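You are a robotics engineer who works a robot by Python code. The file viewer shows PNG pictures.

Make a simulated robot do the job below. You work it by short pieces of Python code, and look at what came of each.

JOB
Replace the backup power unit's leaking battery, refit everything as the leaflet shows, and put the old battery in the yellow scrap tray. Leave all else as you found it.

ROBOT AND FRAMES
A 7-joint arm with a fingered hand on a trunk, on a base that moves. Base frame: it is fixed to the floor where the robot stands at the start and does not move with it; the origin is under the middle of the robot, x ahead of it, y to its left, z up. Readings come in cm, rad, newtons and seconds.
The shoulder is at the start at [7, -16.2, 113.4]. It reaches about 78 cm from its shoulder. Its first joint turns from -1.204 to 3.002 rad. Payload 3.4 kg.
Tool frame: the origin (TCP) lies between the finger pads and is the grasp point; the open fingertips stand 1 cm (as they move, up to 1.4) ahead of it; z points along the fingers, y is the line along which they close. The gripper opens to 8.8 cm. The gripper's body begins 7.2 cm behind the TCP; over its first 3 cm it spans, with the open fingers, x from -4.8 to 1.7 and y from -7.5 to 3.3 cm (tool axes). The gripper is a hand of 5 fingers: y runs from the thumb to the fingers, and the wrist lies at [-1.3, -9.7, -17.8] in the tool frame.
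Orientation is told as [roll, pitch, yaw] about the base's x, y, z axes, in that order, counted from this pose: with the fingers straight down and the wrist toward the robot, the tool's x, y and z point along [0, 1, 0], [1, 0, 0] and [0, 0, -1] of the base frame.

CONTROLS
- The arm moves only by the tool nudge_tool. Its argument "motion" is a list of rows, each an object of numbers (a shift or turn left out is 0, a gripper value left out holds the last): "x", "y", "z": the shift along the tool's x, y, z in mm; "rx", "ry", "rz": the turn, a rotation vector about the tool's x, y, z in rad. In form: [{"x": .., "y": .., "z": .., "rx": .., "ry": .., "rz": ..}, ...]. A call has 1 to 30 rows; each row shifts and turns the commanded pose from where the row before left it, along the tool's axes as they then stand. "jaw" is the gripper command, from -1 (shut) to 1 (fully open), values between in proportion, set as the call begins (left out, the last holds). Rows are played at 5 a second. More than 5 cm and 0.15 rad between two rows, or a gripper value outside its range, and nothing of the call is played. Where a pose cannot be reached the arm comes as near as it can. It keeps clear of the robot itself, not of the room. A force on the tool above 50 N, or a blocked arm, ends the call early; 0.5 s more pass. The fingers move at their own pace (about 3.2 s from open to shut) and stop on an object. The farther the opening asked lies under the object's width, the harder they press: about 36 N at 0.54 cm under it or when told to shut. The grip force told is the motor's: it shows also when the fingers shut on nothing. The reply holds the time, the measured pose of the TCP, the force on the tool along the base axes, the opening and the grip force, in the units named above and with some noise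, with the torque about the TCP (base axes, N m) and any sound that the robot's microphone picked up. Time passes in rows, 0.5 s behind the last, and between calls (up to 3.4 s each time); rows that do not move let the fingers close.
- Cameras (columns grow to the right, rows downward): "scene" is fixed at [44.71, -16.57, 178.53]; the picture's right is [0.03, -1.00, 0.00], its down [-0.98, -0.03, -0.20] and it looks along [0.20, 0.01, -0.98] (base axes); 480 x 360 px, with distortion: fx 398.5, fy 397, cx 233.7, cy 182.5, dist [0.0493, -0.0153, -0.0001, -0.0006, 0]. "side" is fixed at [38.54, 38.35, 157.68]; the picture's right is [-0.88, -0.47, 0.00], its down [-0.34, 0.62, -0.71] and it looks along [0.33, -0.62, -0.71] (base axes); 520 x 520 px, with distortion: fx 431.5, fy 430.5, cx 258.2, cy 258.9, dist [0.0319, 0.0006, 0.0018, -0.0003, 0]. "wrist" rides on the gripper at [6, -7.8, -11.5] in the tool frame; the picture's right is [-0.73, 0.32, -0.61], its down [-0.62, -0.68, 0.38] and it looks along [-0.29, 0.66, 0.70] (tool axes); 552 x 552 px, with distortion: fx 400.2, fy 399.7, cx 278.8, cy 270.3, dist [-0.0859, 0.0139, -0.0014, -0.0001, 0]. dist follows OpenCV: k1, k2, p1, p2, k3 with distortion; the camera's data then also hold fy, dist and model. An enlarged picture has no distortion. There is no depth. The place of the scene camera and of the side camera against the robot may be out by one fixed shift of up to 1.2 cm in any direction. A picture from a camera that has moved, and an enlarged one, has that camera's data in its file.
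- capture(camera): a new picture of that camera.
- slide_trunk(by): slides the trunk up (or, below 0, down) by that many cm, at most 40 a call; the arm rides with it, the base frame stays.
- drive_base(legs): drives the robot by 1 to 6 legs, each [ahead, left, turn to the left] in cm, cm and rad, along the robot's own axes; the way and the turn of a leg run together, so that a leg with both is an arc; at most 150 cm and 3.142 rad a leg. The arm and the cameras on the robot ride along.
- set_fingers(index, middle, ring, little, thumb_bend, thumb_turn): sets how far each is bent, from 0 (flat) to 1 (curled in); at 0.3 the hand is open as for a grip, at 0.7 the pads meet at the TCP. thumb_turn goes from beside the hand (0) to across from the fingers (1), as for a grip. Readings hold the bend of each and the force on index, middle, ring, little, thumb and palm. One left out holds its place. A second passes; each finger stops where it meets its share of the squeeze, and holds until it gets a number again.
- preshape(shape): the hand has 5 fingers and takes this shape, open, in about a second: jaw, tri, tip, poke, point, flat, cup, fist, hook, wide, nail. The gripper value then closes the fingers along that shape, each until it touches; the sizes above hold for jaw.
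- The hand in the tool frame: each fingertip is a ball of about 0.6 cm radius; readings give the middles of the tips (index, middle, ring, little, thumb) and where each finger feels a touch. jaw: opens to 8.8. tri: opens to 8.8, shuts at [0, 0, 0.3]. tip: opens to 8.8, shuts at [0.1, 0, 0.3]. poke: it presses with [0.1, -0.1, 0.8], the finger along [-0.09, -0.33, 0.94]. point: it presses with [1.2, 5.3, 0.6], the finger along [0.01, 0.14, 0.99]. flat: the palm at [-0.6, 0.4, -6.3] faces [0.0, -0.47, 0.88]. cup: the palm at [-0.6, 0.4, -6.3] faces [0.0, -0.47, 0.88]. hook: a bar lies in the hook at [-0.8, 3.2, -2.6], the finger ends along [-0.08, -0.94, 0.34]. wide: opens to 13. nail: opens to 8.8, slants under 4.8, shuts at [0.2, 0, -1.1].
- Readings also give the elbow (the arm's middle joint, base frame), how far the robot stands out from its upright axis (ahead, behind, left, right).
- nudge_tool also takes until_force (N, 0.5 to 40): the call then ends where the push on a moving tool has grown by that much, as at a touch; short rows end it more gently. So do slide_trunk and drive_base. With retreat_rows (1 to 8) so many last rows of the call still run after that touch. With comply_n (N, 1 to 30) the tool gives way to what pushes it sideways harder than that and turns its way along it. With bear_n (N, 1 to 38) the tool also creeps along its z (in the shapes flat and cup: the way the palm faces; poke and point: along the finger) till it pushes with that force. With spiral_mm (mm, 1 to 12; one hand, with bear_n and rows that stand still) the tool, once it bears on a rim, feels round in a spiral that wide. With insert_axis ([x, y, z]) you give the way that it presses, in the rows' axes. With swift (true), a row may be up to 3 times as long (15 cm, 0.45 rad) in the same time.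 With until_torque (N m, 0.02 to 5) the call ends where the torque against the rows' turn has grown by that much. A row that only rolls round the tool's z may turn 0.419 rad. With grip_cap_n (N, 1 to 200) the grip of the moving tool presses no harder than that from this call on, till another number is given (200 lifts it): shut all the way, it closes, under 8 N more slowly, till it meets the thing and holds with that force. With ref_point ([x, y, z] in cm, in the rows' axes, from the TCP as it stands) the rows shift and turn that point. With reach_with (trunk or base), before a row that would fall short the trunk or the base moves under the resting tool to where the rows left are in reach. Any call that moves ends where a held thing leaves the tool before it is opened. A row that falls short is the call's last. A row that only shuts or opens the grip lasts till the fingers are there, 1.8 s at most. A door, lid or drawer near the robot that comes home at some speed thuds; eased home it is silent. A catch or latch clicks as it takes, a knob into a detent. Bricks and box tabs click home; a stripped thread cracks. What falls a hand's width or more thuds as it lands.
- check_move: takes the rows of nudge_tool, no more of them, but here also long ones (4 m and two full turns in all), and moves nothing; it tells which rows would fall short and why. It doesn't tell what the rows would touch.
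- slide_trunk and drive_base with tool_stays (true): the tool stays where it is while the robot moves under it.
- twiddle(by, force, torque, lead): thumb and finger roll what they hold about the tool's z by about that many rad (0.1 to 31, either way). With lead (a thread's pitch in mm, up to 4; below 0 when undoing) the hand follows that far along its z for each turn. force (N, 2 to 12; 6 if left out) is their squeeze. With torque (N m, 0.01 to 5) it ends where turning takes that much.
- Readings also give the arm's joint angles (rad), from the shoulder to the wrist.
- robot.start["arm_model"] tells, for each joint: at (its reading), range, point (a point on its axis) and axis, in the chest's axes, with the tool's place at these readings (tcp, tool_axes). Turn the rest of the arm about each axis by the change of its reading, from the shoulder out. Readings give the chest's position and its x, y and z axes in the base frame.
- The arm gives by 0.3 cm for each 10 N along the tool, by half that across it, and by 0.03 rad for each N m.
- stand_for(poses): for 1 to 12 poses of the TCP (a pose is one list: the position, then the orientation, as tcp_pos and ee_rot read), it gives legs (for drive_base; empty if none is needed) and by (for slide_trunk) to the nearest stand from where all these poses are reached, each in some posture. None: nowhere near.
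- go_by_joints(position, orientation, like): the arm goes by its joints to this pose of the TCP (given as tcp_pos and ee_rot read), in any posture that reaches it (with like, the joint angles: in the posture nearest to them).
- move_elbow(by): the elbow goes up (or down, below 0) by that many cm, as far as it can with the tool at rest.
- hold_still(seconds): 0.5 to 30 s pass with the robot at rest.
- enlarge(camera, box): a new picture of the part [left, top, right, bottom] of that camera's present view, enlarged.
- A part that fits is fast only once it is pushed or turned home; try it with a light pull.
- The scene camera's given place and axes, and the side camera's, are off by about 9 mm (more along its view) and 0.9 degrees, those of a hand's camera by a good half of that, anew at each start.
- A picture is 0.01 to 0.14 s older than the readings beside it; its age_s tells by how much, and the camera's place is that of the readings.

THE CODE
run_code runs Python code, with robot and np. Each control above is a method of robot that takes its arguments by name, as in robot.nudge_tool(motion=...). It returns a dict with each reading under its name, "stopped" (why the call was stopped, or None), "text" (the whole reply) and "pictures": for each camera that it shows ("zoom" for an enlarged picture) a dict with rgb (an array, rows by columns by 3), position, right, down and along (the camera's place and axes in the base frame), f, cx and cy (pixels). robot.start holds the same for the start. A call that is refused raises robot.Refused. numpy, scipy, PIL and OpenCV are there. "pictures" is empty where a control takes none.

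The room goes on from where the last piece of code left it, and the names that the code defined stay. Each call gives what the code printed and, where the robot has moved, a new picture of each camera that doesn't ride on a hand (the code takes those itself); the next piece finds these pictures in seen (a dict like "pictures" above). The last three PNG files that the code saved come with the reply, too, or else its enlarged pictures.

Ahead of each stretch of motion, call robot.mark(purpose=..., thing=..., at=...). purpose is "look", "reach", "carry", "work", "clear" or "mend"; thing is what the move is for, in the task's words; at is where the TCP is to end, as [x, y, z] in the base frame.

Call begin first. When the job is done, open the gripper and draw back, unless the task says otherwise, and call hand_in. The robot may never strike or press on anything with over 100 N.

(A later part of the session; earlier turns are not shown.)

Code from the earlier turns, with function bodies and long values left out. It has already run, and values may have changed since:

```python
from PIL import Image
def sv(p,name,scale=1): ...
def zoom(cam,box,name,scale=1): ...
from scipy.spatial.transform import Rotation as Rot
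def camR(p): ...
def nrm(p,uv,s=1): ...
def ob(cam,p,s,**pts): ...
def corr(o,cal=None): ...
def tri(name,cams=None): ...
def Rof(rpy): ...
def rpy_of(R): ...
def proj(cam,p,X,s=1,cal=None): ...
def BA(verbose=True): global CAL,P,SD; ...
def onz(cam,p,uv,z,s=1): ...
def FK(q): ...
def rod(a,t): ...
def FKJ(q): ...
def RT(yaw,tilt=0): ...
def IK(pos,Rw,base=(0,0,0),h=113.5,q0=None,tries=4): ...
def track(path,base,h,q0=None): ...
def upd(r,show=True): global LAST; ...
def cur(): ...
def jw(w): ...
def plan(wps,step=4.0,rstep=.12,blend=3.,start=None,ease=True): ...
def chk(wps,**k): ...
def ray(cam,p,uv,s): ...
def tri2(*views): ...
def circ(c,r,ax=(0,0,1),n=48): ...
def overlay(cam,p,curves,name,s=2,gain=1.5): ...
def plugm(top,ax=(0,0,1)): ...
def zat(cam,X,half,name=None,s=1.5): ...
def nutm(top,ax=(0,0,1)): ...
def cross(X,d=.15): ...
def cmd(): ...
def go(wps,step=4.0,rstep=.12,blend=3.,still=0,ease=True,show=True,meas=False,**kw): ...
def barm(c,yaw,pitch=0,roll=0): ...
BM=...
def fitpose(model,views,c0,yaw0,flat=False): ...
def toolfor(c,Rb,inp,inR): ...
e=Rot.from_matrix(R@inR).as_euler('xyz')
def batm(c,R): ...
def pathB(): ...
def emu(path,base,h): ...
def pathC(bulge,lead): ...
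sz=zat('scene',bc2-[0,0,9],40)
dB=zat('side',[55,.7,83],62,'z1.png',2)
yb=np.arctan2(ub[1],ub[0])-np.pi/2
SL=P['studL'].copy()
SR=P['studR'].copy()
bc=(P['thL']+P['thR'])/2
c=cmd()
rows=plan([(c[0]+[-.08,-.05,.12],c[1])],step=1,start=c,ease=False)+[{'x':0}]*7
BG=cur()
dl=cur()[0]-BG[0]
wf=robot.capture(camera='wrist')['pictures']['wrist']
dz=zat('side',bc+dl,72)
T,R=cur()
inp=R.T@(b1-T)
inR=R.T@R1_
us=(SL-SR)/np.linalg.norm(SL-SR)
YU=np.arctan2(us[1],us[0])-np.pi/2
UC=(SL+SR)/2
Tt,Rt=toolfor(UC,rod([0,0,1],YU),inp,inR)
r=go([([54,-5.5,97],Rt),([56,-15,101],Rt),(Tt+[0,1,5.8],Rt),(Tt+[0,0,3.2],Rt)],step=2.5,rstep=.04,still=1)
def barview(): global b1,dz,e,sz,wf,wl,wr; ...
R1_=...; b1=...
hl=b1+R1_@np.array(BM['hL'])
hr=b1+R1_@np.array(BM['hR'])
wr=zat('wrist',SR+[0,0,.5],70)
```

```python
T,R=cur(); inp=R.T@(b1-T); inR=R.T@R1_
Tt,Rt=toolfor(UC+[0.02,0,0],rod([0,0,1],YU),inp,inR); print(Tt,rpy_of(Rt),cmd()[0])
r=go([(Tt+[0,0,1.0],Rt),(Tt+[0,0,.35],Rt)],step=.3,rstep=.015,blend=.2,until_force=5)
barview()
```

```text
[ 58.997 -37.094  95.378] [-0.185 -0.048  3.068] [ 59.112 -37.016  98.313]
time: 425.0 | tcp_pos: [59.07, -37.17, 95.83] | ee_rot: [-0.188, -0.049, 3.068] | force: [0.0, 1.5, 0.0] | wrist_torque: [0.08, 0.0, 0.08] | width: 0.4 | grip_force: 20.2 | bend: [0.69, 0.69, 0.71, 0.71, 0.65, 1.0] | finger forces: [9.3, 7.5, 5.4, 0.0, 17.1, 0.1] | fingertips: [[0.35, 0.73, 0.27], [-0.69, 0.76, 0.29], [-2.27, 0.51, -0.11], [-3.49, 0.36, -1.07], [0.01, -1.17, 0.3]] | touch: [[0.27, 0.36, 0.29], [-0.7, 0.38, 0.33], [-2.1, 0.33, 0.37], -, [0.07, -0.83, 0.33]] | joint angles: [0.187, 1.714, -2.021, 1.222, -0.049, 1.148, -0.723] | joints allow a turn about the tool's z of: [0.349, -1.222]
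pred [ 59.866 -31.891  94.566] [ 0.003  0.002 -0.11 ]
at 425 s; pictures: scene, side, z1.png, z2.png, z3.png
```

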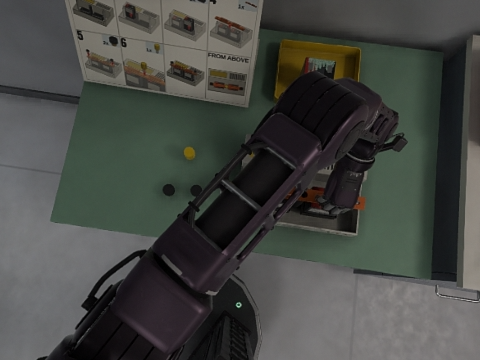

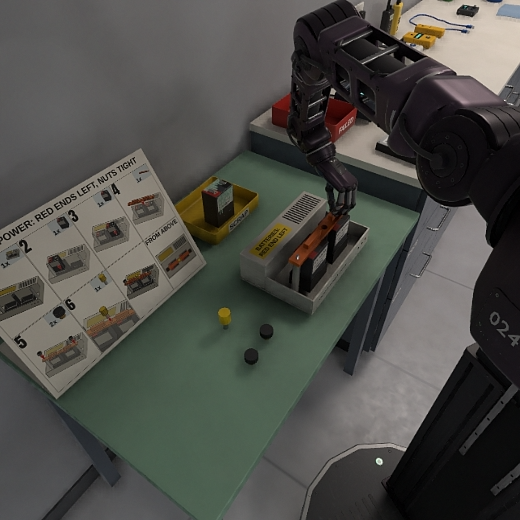

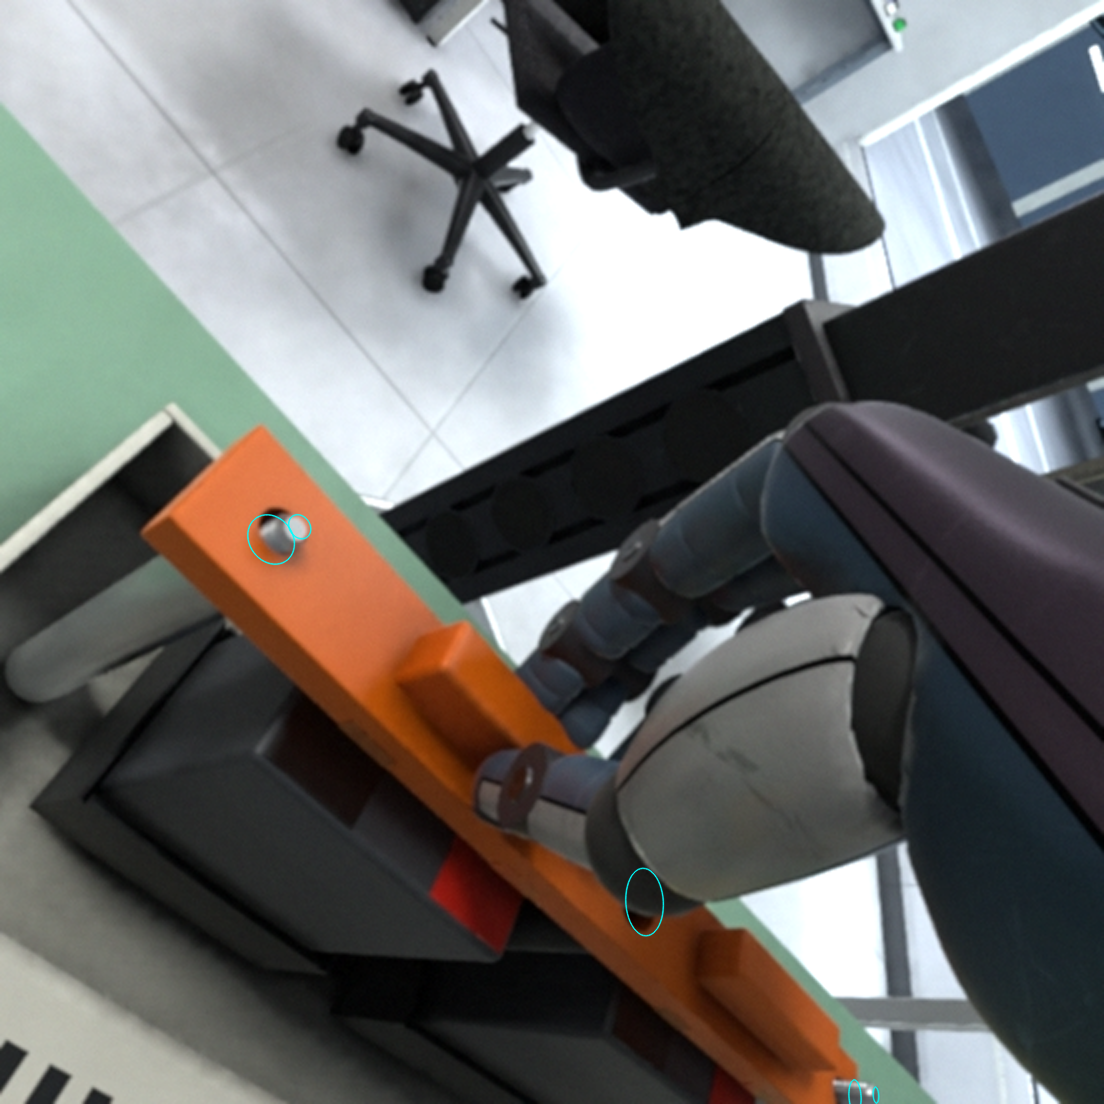

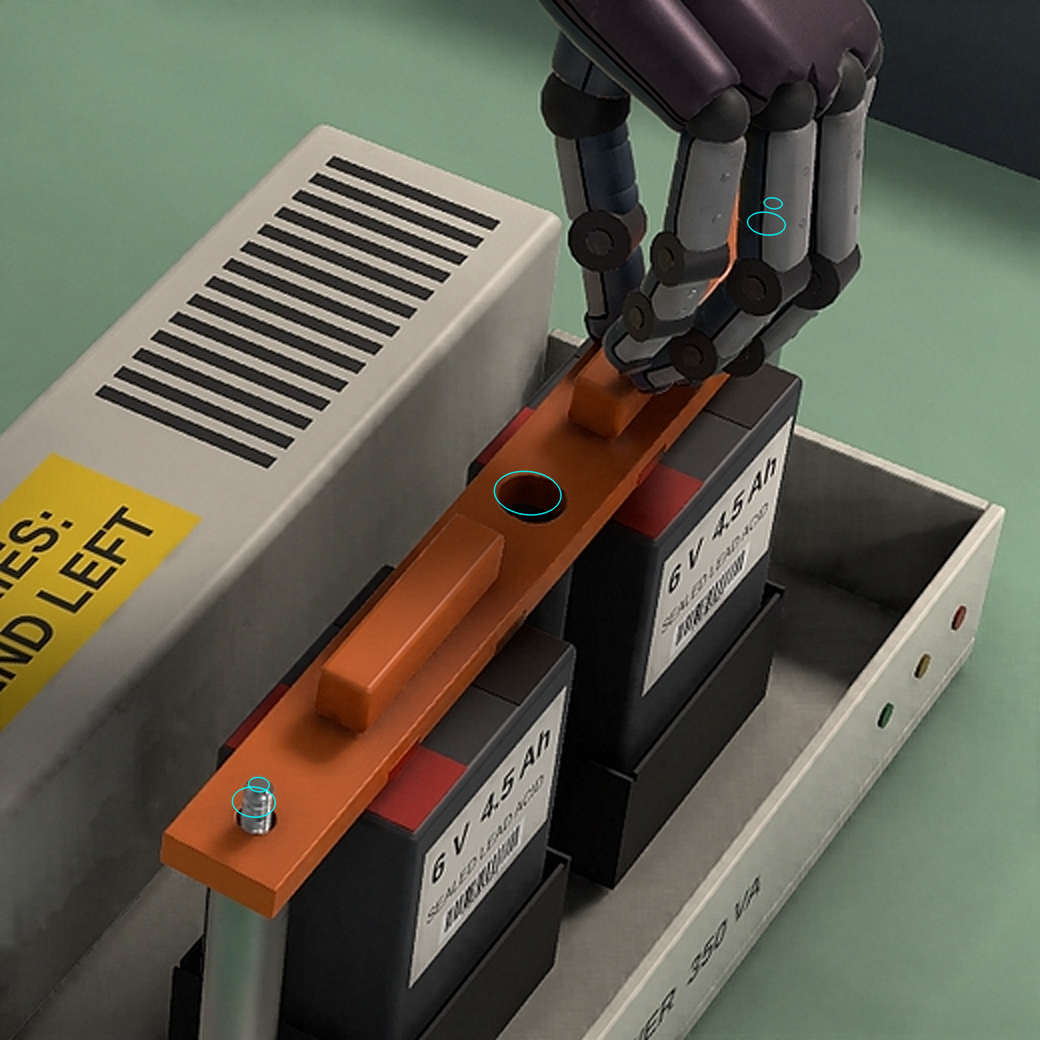

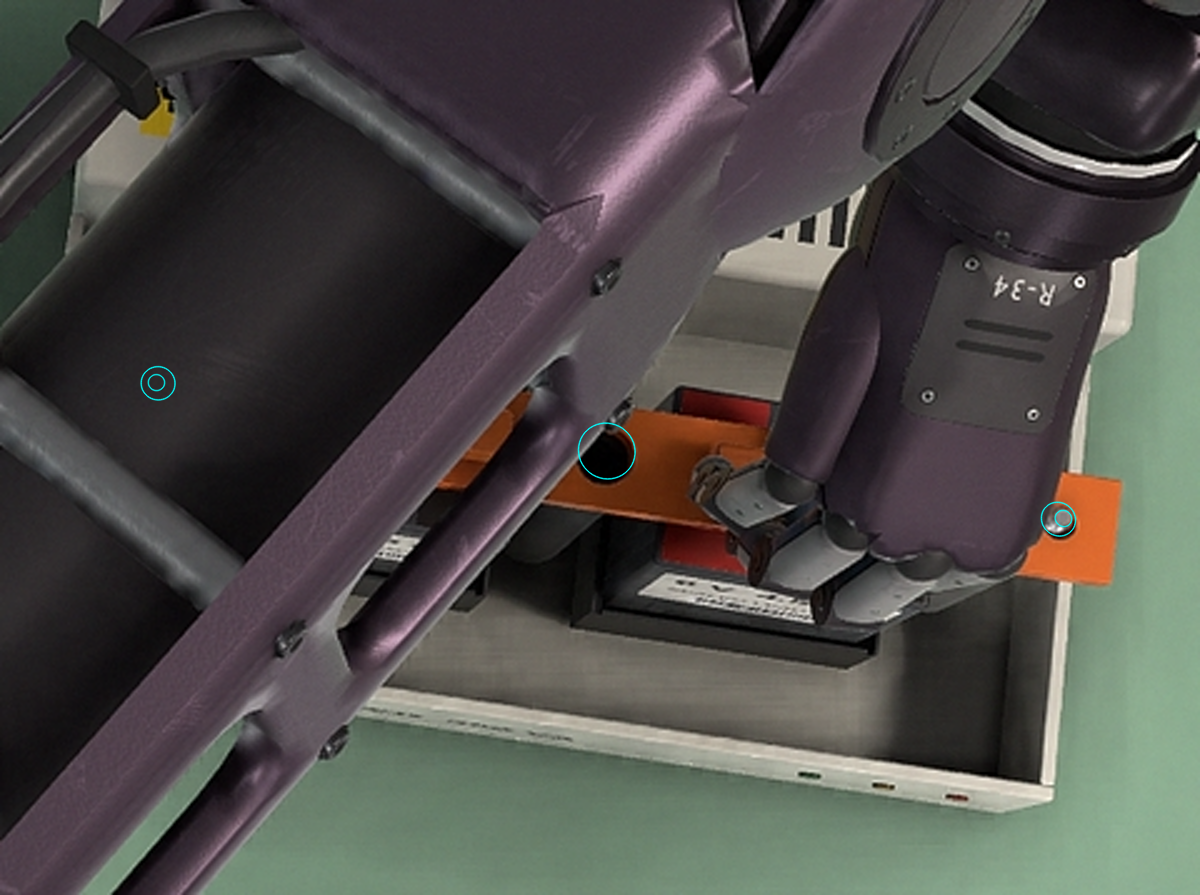

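```python
c=cmd()
r=go([(c[0]+[0,.05,-.55],c[1])],step=.1,ease=False,until_force=4)
robot.mark(purpose='clear',thing='hold-down bar',at=[59,-37,100.5])
r=upd(robot.nudge_tool(motion=[{'x':0}],jaw=jw(3.2)))
N1=onz('side',dB,(320,300),84.68,2);N2=onz('side',dB,(448,90),84.68,2);print(N1,N2)
RA=RT(2.8)
robot.mark(purpose='reach',thing='left nut',at=[N1[0],N1[1],84.35])
c=cmd()
r=go([(c[0]+[0,0,5.5],c[1]),([61,-12,100.5],RA),(N1+[0,0,9],RA)],step=4,jaw=1)
upd(robot.preshape(shape='tip'),False)
r=go([(N1+[0,0,1.8],RA)],step=1.6,jaw=jw(4.2),still=1)
wz=zat('wrist',N1,110);overlay('wrist',wz,nutm(N1)[:1],'z1.png')
dz=zat('side',UC,50);overlay('side',dz,barm(UC,YU)[:1],'z2.png')
```

```text
time: 426.9 | tcp_pos: [59.04, -37.18, 95.29] | ee_rot: [-0.188, -0.049, 3.069] | force: [0.7, 0.3, 0.0] | wrist_torque: [0.1, -0.02, 0.07] | width: 0.43 | grip_force: 20.0 | bend: [0.7, 0.7, 0.71, 0.71, 0.65, 1.0] | finger forces: [8.7, 7.3, 6.3, 0.1, 18.5, 0.0] | fingertips: [[0.48, 0.7, 0.28], [-0.82, 0.71, 0.15], [-2.24, 0.51, -0.1], [-3.49, 0.36, -1.07], [0.01, -1.17, 0.3]] | touch: [[0.4, 0.4, 0.29], [-0.74, 0.38, 0.27], [-2.18, 0.34, 0.46], -, [0.02, -0.77, 0.23]] | joint angles: [0.187, 1.703, -2.026, 1.216, -0.04, 1.143, -0.73] | joints allow a turn about the tool's z of: [0.349, -1.222] | stopped in row 6: the force on the tool changed by as much as was asked; the commanded pose now lies on the row's line, as far along as the tool got
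time: 428.1 | tcp_pos: [59.04, -37.13, 95.25] | ee_rot: [-0.184, -0.048, 3.069] | force: [0.3, 0.4, 0.3] | mean force: [0.34, -0.03, -0.06] | wrist_torque: [0.0, 0.01, 0.0] | width: 3.22 | grip_force: 0.1 | bend: [0.55, 0.56, 0.56, 0.56, 0.55, 1.0] | finger forces: [0.0, 0.0, 0.0, 0.1, 0.0, 0.0] | fingertips: [[0.5, 2.27, 0.31], [-0.89, 2.22, 0.28], [-2.33, 2.22, 0.05], [-3.49, 2.42, -0.99], [0.0, -2.26, 0.16]] | joint angles: [0.187, 1.703, -2.023, 1.218, -0.044, 1.141, -0.723] | joints allow a turn about the tool's z of: [0.349, -1.222]
[61.304 -1.49  84.68 ] [61.411 -8.05  84.68 ]
time: 431.2 | tcp_pos: [61.25, -1.48, 93.65] | ee_rot: [0.001, 0.003, 2.8] | force: [0.0, 0.1, 0.5] | wrist_torque: [0.0, 0.03, 0.03] | width: 8.12 | grip_force: 0.2 | bend: [0.32, 0.3, 0.3, 0.29, 0.33, 0.97] | finger forces: [0.1, 0.0, 0.1, 0.0, 0.0, 0.0] | fingertips: [[0.44, 4.9, 0.17], [-0.95, 5.01, 0.27], [-2.34, 5.01, 0.09], [-3.58, 4.93, -1.63], [0.03, -5.0, 0.09]] | joint angles: [-0.349, 1.349, -0.215, 1.812, -1.239, 1.168, 1.297] | joints allow a turn about the tool's z of: [2.094, -0.524]
time: 433.9 | tcp_pos: [61.27, -1.45, 86.52] | ee_rot: [-0.001, 0.001, 2.801] | force: [-0.1, -0.9, -0.1] | wrist_torque: [-0.03, -0.02, 0.02] | width: 4.13 | grip_force: 0.0 | bend: [0.51, 0.93, 0.95, 0.96, 0.51, 1.0] | finger forces: [0.0, 0.0, 0.1, 0.1, 0.0, 0.0] | fingertips: [[-0.01, 2.62, 0.33], [-0.67, -0.39, -3.94], [-2.13, -0.6, -4.67], [-3.06, -0.67, -5.21], [-0.06, -2.74, 0.28]] | joint angles: [-0.143, 1.152, -0.431, 1.59, -1.368, 1.192, 1.194] | joints allow a turn about the tool's z of: [1.222, -2.793]
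at 434 s; pictures: scene, side, z1.png, z2.png
```

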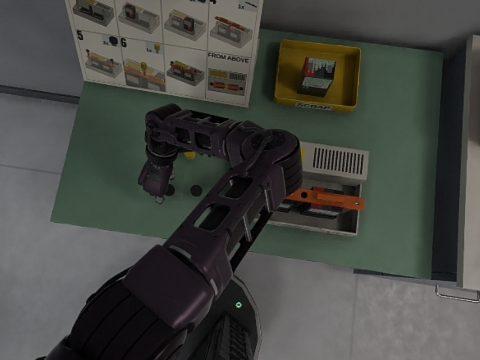

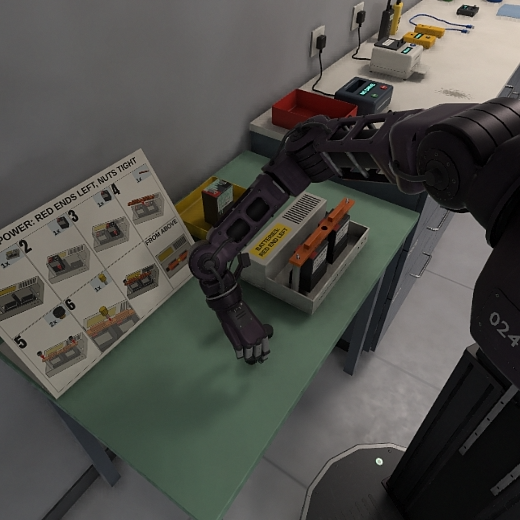

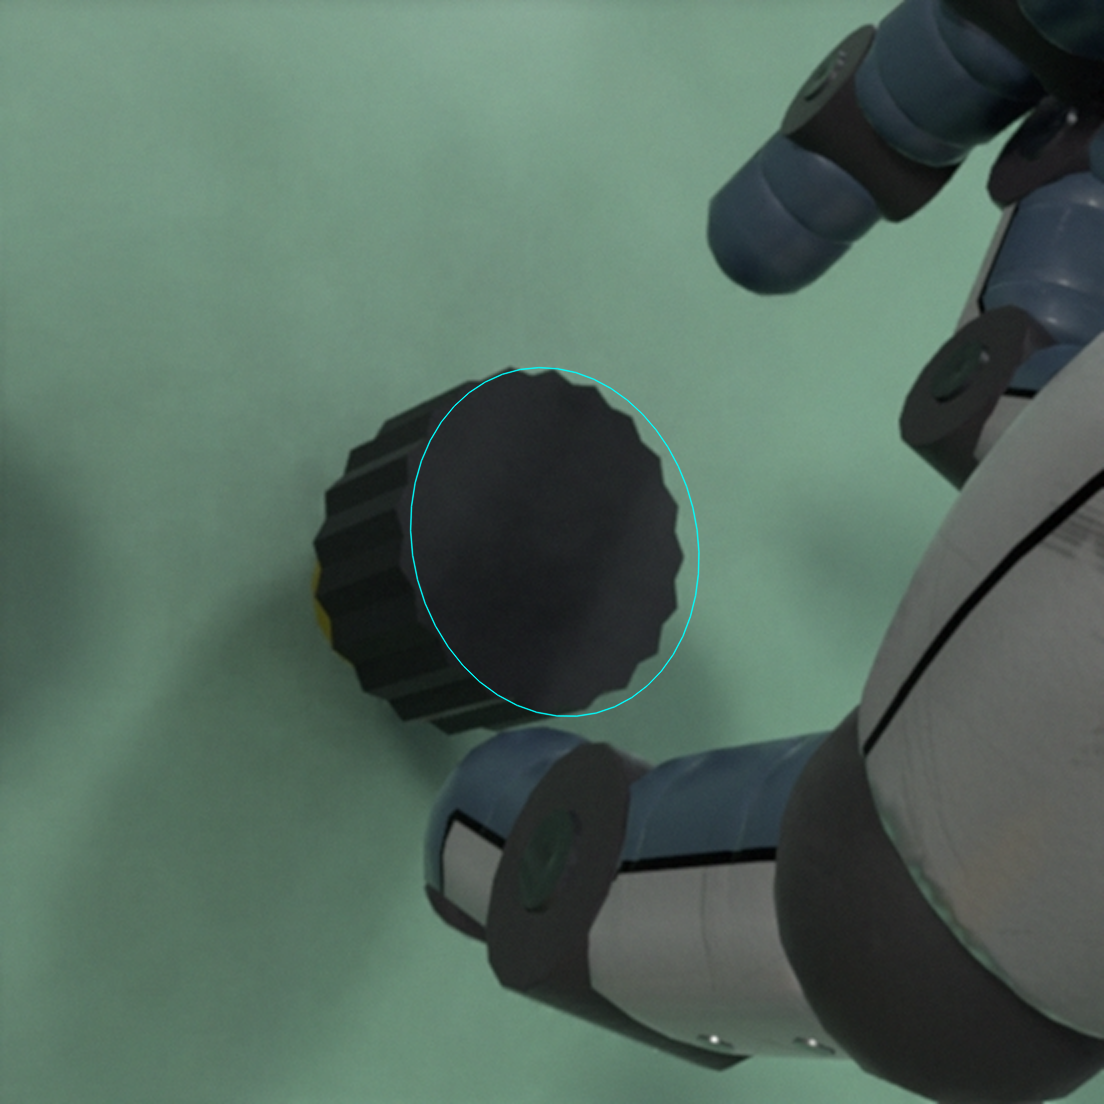

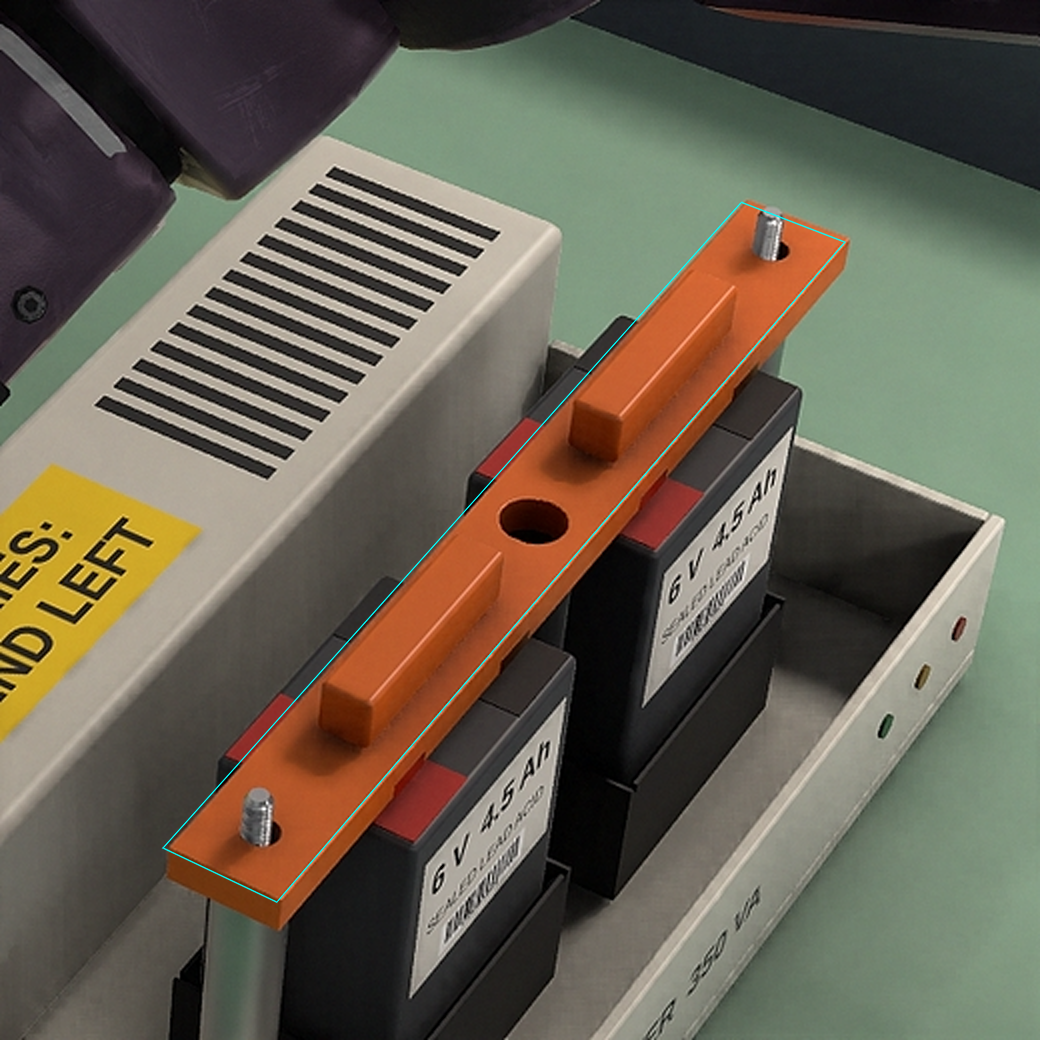

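```python
n1,e_=tri2(('wrist',wz,(540,543),2),('side',dB,(320,300),2));print(n1,e_)
r=go([(np.r_[n1[:2],n1[2]-.33],RA)],step=1.2,jaw=jw(3.6),still=1)
r=upd(robot.nudge_tool(motion=[{'x':0}],jaw=-1,grip_cap_n=10))
assert r['finger forces'][4]>5
NG1=cur(); print('nut in tool',NG1[1].T@(n1-NG1[0]))
robot.mark(purpose='carry',thing='left nut',at=[SL[0],SL[1],96.7])
r=go([(n1+[0,0,6],RA),([61.1,-13,100],RA),([SL[0],SL[1],100],RA),([SL[0],SL[1],98.2],RA)],step=3.5,blend=2.5,still=2)
T,R=cur(); nin=NG1[1].T@(n1-NG1[0]); nt=T+R@nin; print(nt,SL)
wz=zat('wrist',T-[0,0,1],100);overlay('wrist',wz,nutm(nt)[::2]+[circ(SL,.2),circ(np.r_[SL[:2],94.1],.3)],'z1.png')
dz=zat('side',T-[0,0,1],43);overlay('side',dz,nutm(nt)[::2]+[circ(SL,.2)],'z2.png')
```

```text
[61.357 -1.583 84.51 ] [0.001 0.001]
time: 435.1 | tcp_pos: [61.53, -1.4, 84.15] | ee_rot: [-0.001, 0.001, 2.801] | force: [-0.1, -0.4, 0.5] | wrist_torque: [0.0, 0.01, -0.01] | width: 3.54 | grip_force: 0.0 | bend: [0.53, 0.93, 0.95, 0.96, 0.55, 1.0] | finger forces: [0.1, 0.1, 0.1, 0.0, 0.0, 0.0] | fingertips: [[0.05, 2.3, 0.31], [-0.66, -0.36, -3.98], [-2.1, -0.55, -4.58], [-3.15, -0.62, -5.2], [0.04, -2.44, 0.23]] | joint angles: [-0.11, 1.089, -0.461, 1.497, -1.396, 1.203, 1.138] | joints allow a turn about the tool's z of: [1.222, -3.142]
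time: 436.5 | tcp_pos: [61.55, -1.4, 84.16] | ee_rot: [-0.001, 0.003, 2.801] | force: [-0.5, -0.1, 0.2] | mean force: [0.22, -0.1, -0.06] | wrist_torque: [0.01, 0.04, 0.0] | width: 2.45 | grip_force: 10.0 | bend: [0.59, 0.97, 0.98, 0.99, 0.6, 1.0] | finger forces: [8.5, 0.0, 0.0, 0.1, 8.4, 0.0] | fingertips: [[-0.03, 1.73, 0.25], [-0.67, -0.28, -4.36], [-2.04, -0.62, -5.03], [-2.99, -0.69, -5.52], [0.06, -1.64, 0.18]] | touch: [[0.02, 1.35, 0.28], -, -, -, [-0.05, -1.33, 0.2]] | joint angles: [-0.11, 1.091, -0.461, 1.497, -1.398, 1.201, 1.138] | joints allow a turn about the tool's z of: [1.222, -3.142]
nut in tool [ 0.237  0.12  -0.351]
time: 439.2 | tcp_pos: [60.97, -20.53, 97.96] | ee_rot: [-0.002, -0.003, 2.8] | force: [1.0, -0.1, 0.0] | mean force: [0.18, 0.01, -0.2] | wrist_torque: [-0.01, 0.03, 0.02] | width: 2.4 | grip_force: 10.0 | bend: [0.59, 1.0, 1.0, 1.0, 0.6, 1.0] | finger forces: [8.6, 0.0, 0.0, 0.0, 8.4, 0.0] | fingertips: [[-0.03, 1.73, 0.25], [-0.81, -0.18, -4.98], [-2.05, -0.56, -5.48], [-3.06, -0.54, -5.98], [0.06, -1.64, 0.18]] | touch: [[-0.01, 1.39, 0.29], -, -, -, [0.0, -1.32, 0.28]] | joint angles: [-0.154, 1.944, -1.25, 1.784, -0.29, 0.834, 0.155] | joints allow a turn about the tool's z of: [2.967, -2.618]
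[ 60.778 -20.714  98.311] [ 60.994 -20.694  95.182]
at 439 s; pictures: scene, side, z1.png, z2.png
```

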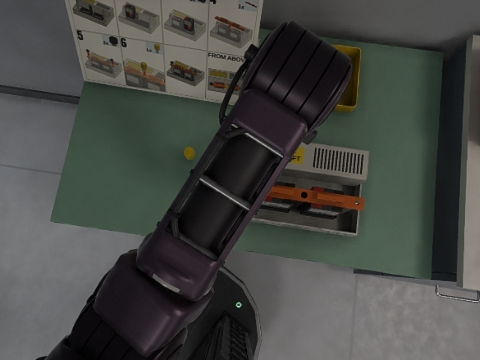

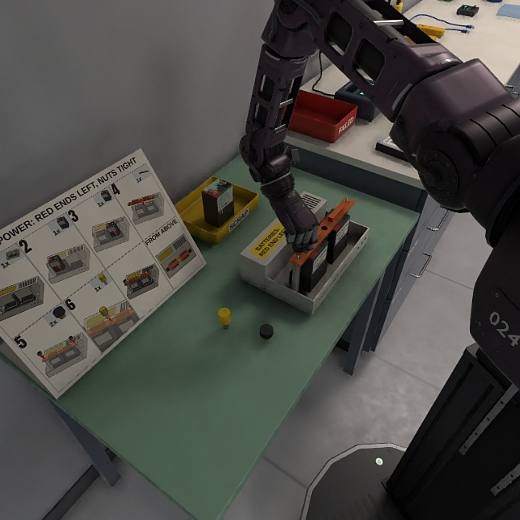

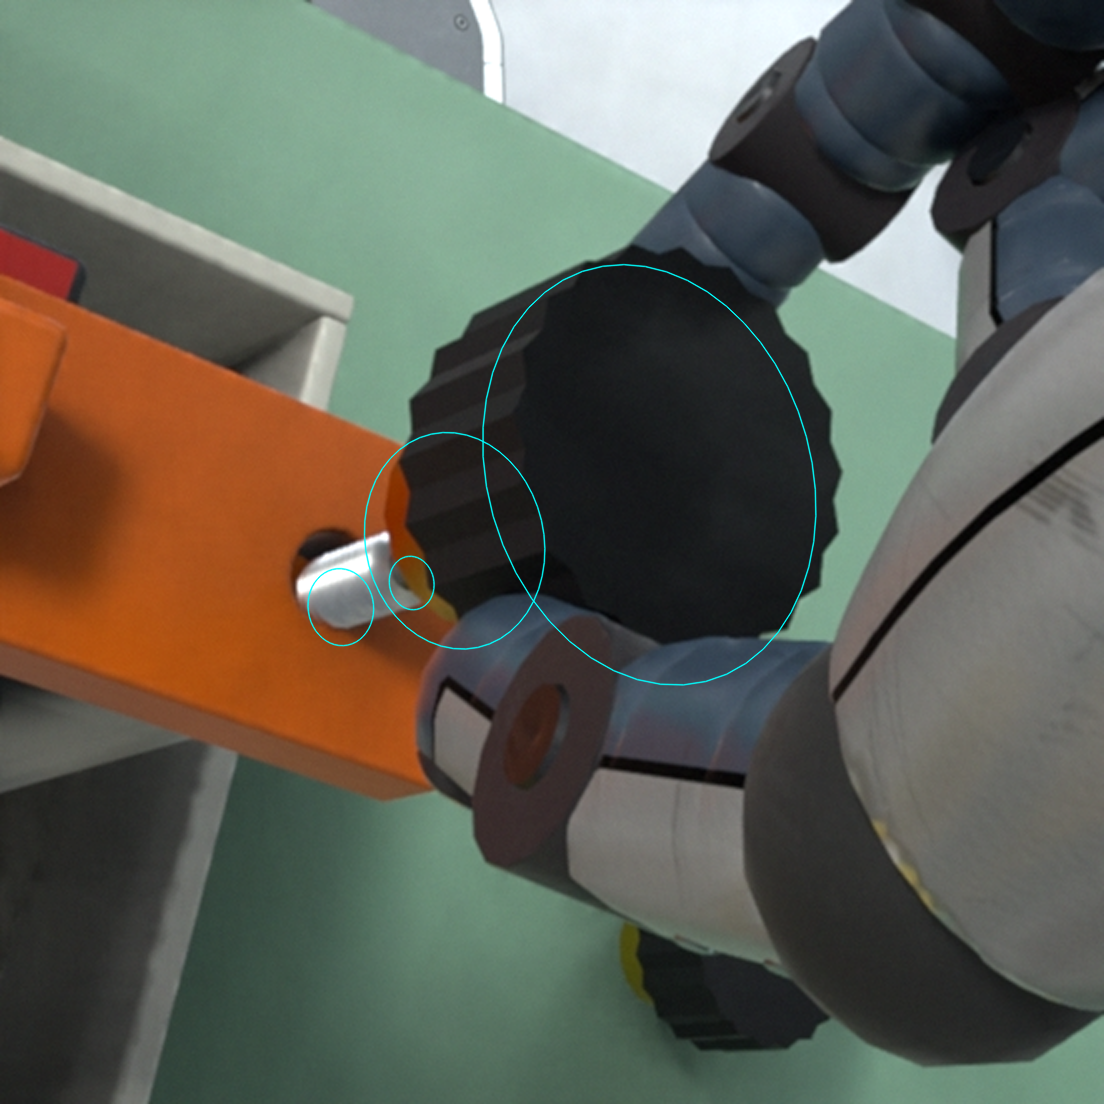

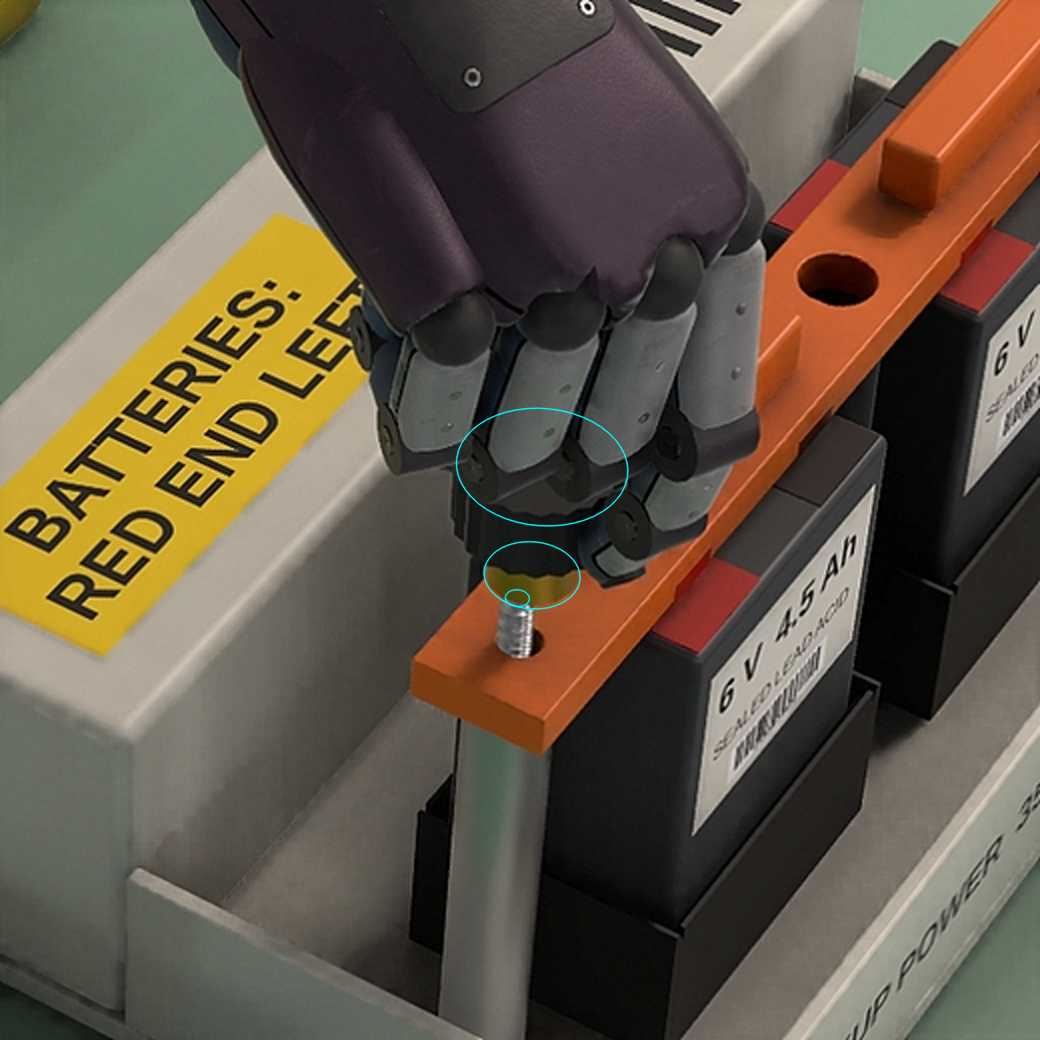

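```python
def reg(p,uv,X,s=2):
    C,d=ray('wrist',p,uv,s); v=np.array(X)-C; sh=v-d*(d@v); q=dict(p); q['position']=np.array(p['position'])+sh; print('shift',sh); return q
wq=reg(wz,(331,590),np.r_[SL[:2],94.1])
nb_,e_=tri2(('wrist',wq,(479,518),2),('side',dz,(531,571),2)); print(nb_,e_)
ntp=onz('wrist',wq,(678,455),nb_[2]+2.5,2); print(ntp, cur()[0], cmd()[0])
m=nutm(ntp,ntp-nb_); m[1]=circ(ntp+(nb_-ntp)*1.4/2.5,1.4,ntp-nb_)
overlay('wrist',wq,m+[circ(SL,.2),circ(np.r_[SL[:2],94.1],.3)],'z1.png',2,2);overlay('side',dz,m[1:]+[circ(np.r_[SL[:2],94.1],.3)],'z2.png',4,2)
Image.open('z2.png').crop((750,850,1400,1500)).save('z2.png')
```

```text
shift [0.113 0.098 0.019]
[ 60.751 -20.568  96.029] [0.015 0.015]
[ 60.853 -20.601  98.529] [ 60.97 -20.53  97.96] [ 60.96  -20.712  98.179]
at 439 s; pictures: scene, side, z1.png, z2.png
```

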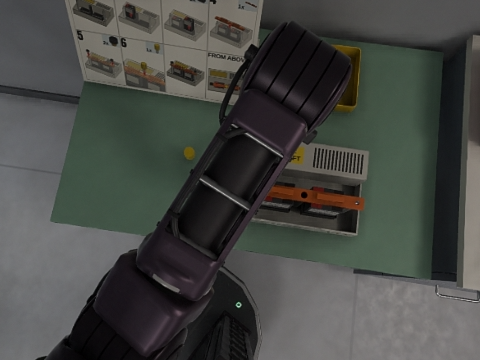

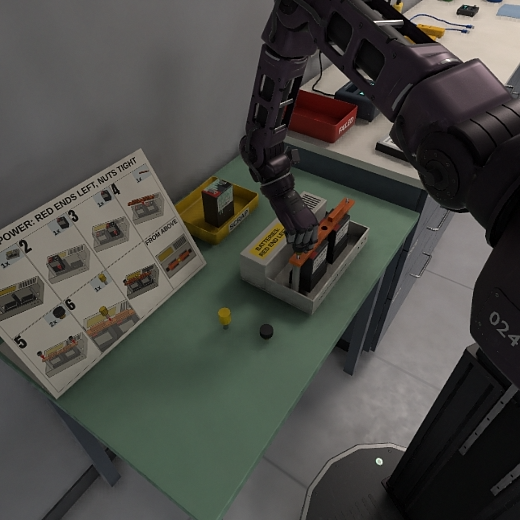

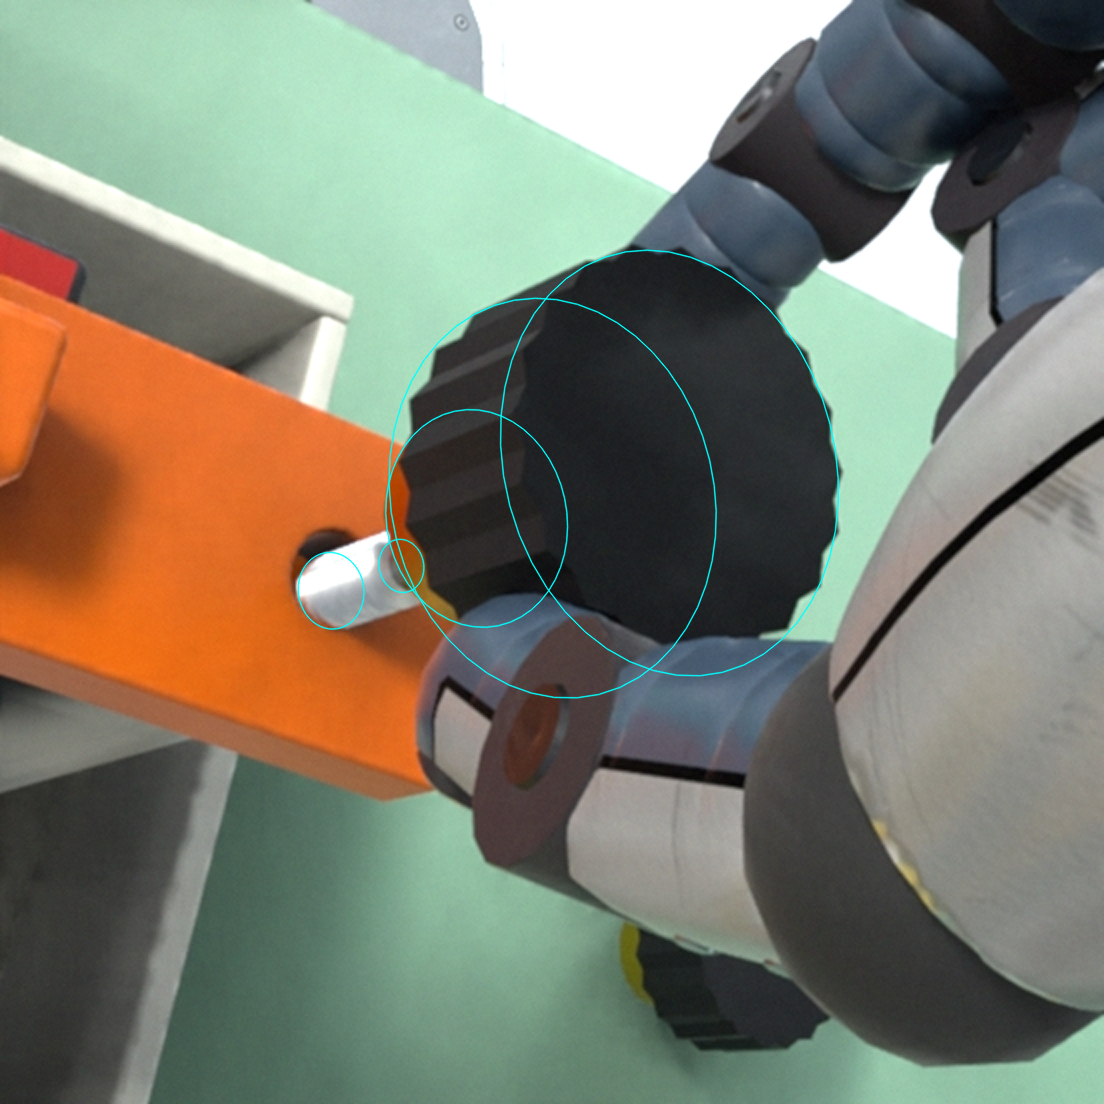

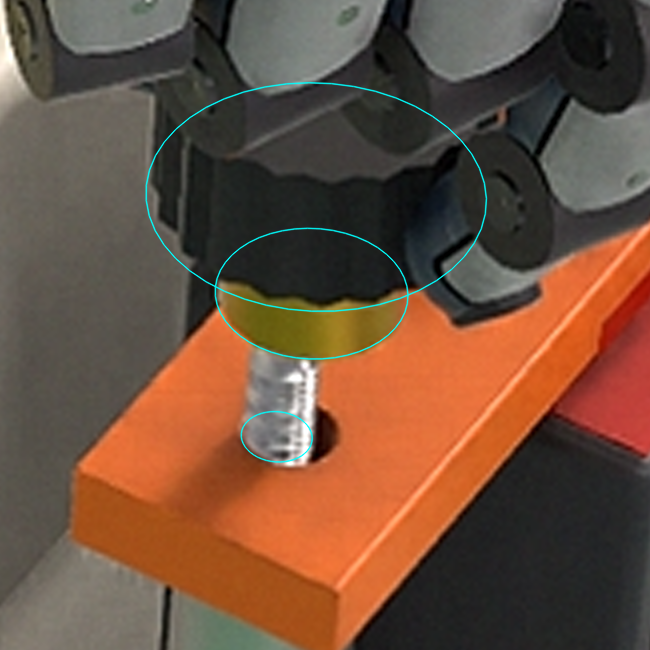

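```python
T0,Rr=cur(); nbin=Rr.T@(nb_-T0)
Rt=rod([0,1,0],-.02)@RA
want=np.array([60.98,-20.68,95.45])-Rt@nbin
c=cmd(); off=T0-c[0]
r=go([(want-off*[.5,.7,.7],Rt)],step=.3,ease=False,still=1)
T,R=cur(); nb2=T+R@nbin; print(nb2, cmd()[0])
wz=zat('wrist',T-[0,0,1],100);overlay('wrist',wz,[],'z1.png',1.5)
dz=zat('side',T-[0,0,1],43);overlay('side',dz,[circ(np.r_[60.98,-20.68,nb2[2]],.8)],'z2.png',4,2);Image.open('z2.png').crop((750,850,1400,1500)).save('z2.png')
```

```text
time: 440.1 | tcp_pos: [61.21, -20.81, 97.54] | ee_rot: [-0.009, 0.013, 2.801] | force: [0.2, -0.3, -0.4] | wrist_torque: [-0.01, -0.01, 0.0] | width: 2.4 | grip_force: 9.7 | bend: [0.59, 1.0, 1.0, 1.0, 0.6, 1.0] | finger forces: [8.5, 0.0, 0.0, 0.0, 8.4, 0.1] | fingertips: [[-0.03, 1.73, 0.25], [-0.81, -0.18, -4.98], [-2.05, -0.56, -5.48], [-3.06, -0.54, -5.98], [0.06, -1.64, 0.18]] | touch: [[0.05, 1.47, 0.28], -, -, -, [0.06, -1.3, 0.21]] | joint angles: [-0.148, 1.932, -1.26, 1.773, -0.286, 0.817, 0.141] | joints allow a turn about the tool's z of: [2.967, -2.618]
[ 61.025 -20.846  95.605] [ 61.166 -20.77   97.546]
at 440 s; pictures: scene, side, z1.png, z2.png
```

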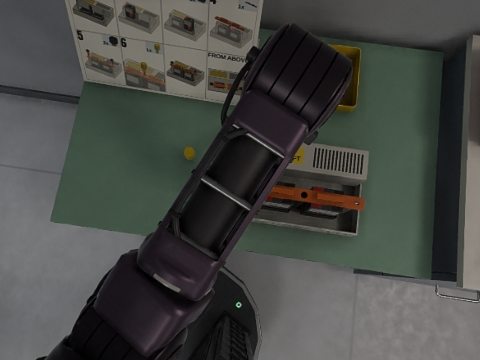

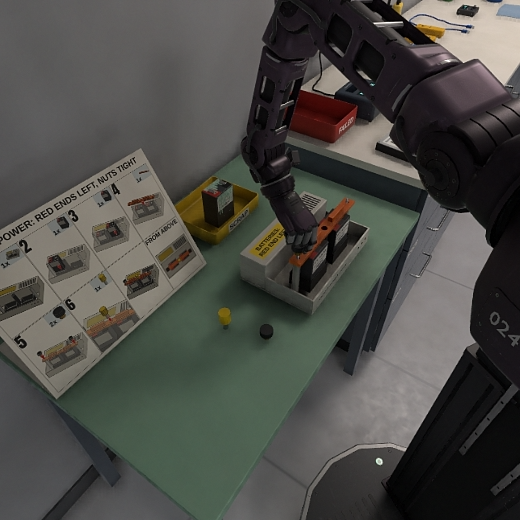

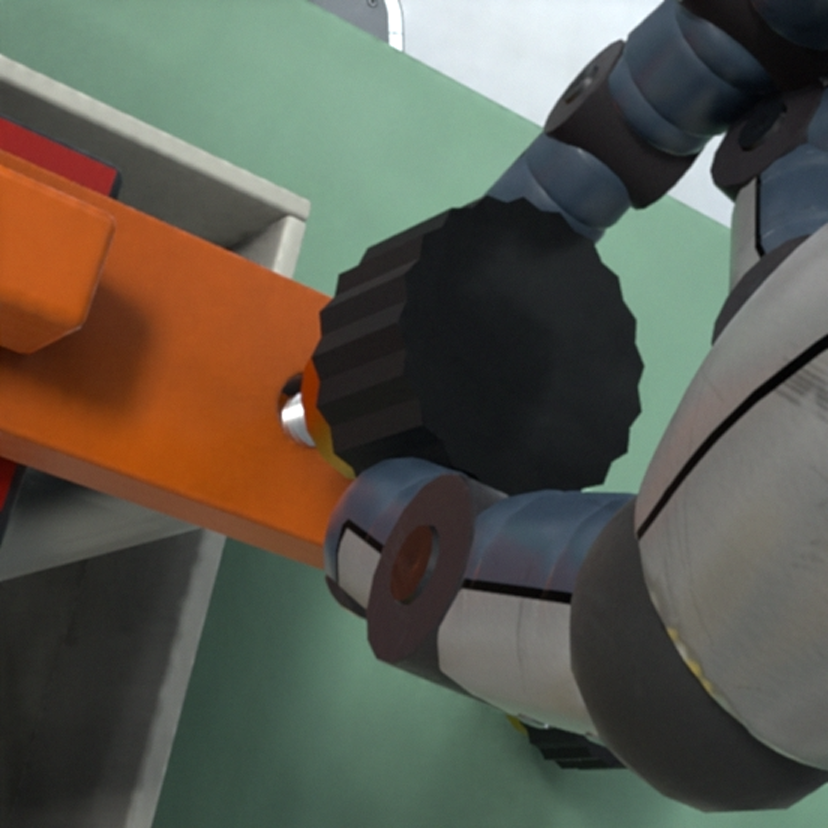

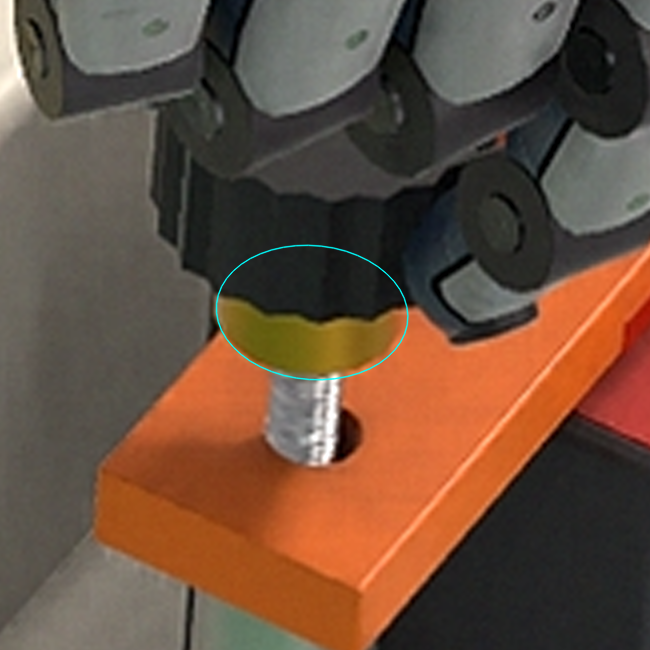

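```python
c=cmd()
r=go([(c[0]+[-.02,.06,-.2],c[1]),(c[0]+[-.02,.06,-1.45],c[1])],step=.1,blend=.05,ease=False,until_force=2.5)
T,R=cur(); nb2=T+R@nbin; print(nb2, cmd()[0])
def nutview(X,tight):
    global wz,dz
    T,R=cur()
    wz=zat('wrist',T-[0,0,.5],100);overlay('wrist',wz,[],'z1.png',1.5)
    dz=zat('side',X+[0,0,1],43);overlay('side',dz,[circ(tight-[0,0,1.3],1.4),circ(tight-[0,0,2.5],.8)],'z2.png',4,2);Image.open('z2.png').crop((650,650,1450,1450)).save('z2.png')
NL=P['nutL'].copy();NR=P['nutR'].copy()
nutview(SL,NL)
```

```text
time: 441.9 | tcp_pos: [61.3, -20.76, 97.17] | ee_rot: [-0.009, 0.013, 2.801] | force: [0.2, -0.3, 1.4] | wrist_torque: [0.01, 0.04, -0.04] | width: 2.4 | grip_force: 9.8 | bend: [0.59, 1.0, 1.0, 1.0, 0.6, 1.0] | finger forces: [8.9, 0.0, 0.0, 0.0, 8.4, 0.0] | fingertips: [[-0.03, 1.73, 0.25], [-0.81, -0.18, -4.98], [-2.05, -0.56, -5.48], [-3.06, -0.54, -5.98], [0.06, -1.64, 0.18]] | touch: [[-0.02, 1.49, 0.26], -, -, -, [0.03, -1.35, 0.22]] | joint angles: [-0.152, 1.923, -1.255, 1.765, -0.291, 0.817, 0.145] | joints allow a turn about the tool's z of: [2.967, -2.618] | stopped in row 6: the force on the tool changed by as much as was asked; the commanded pose now lies on the row's line, as far along as the tool got
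[ 61.115 -20.796  95.235] [ 61.105 -20.71   97.246]
at 442 s; pictures: scene, side, z1.png, z2.png
```

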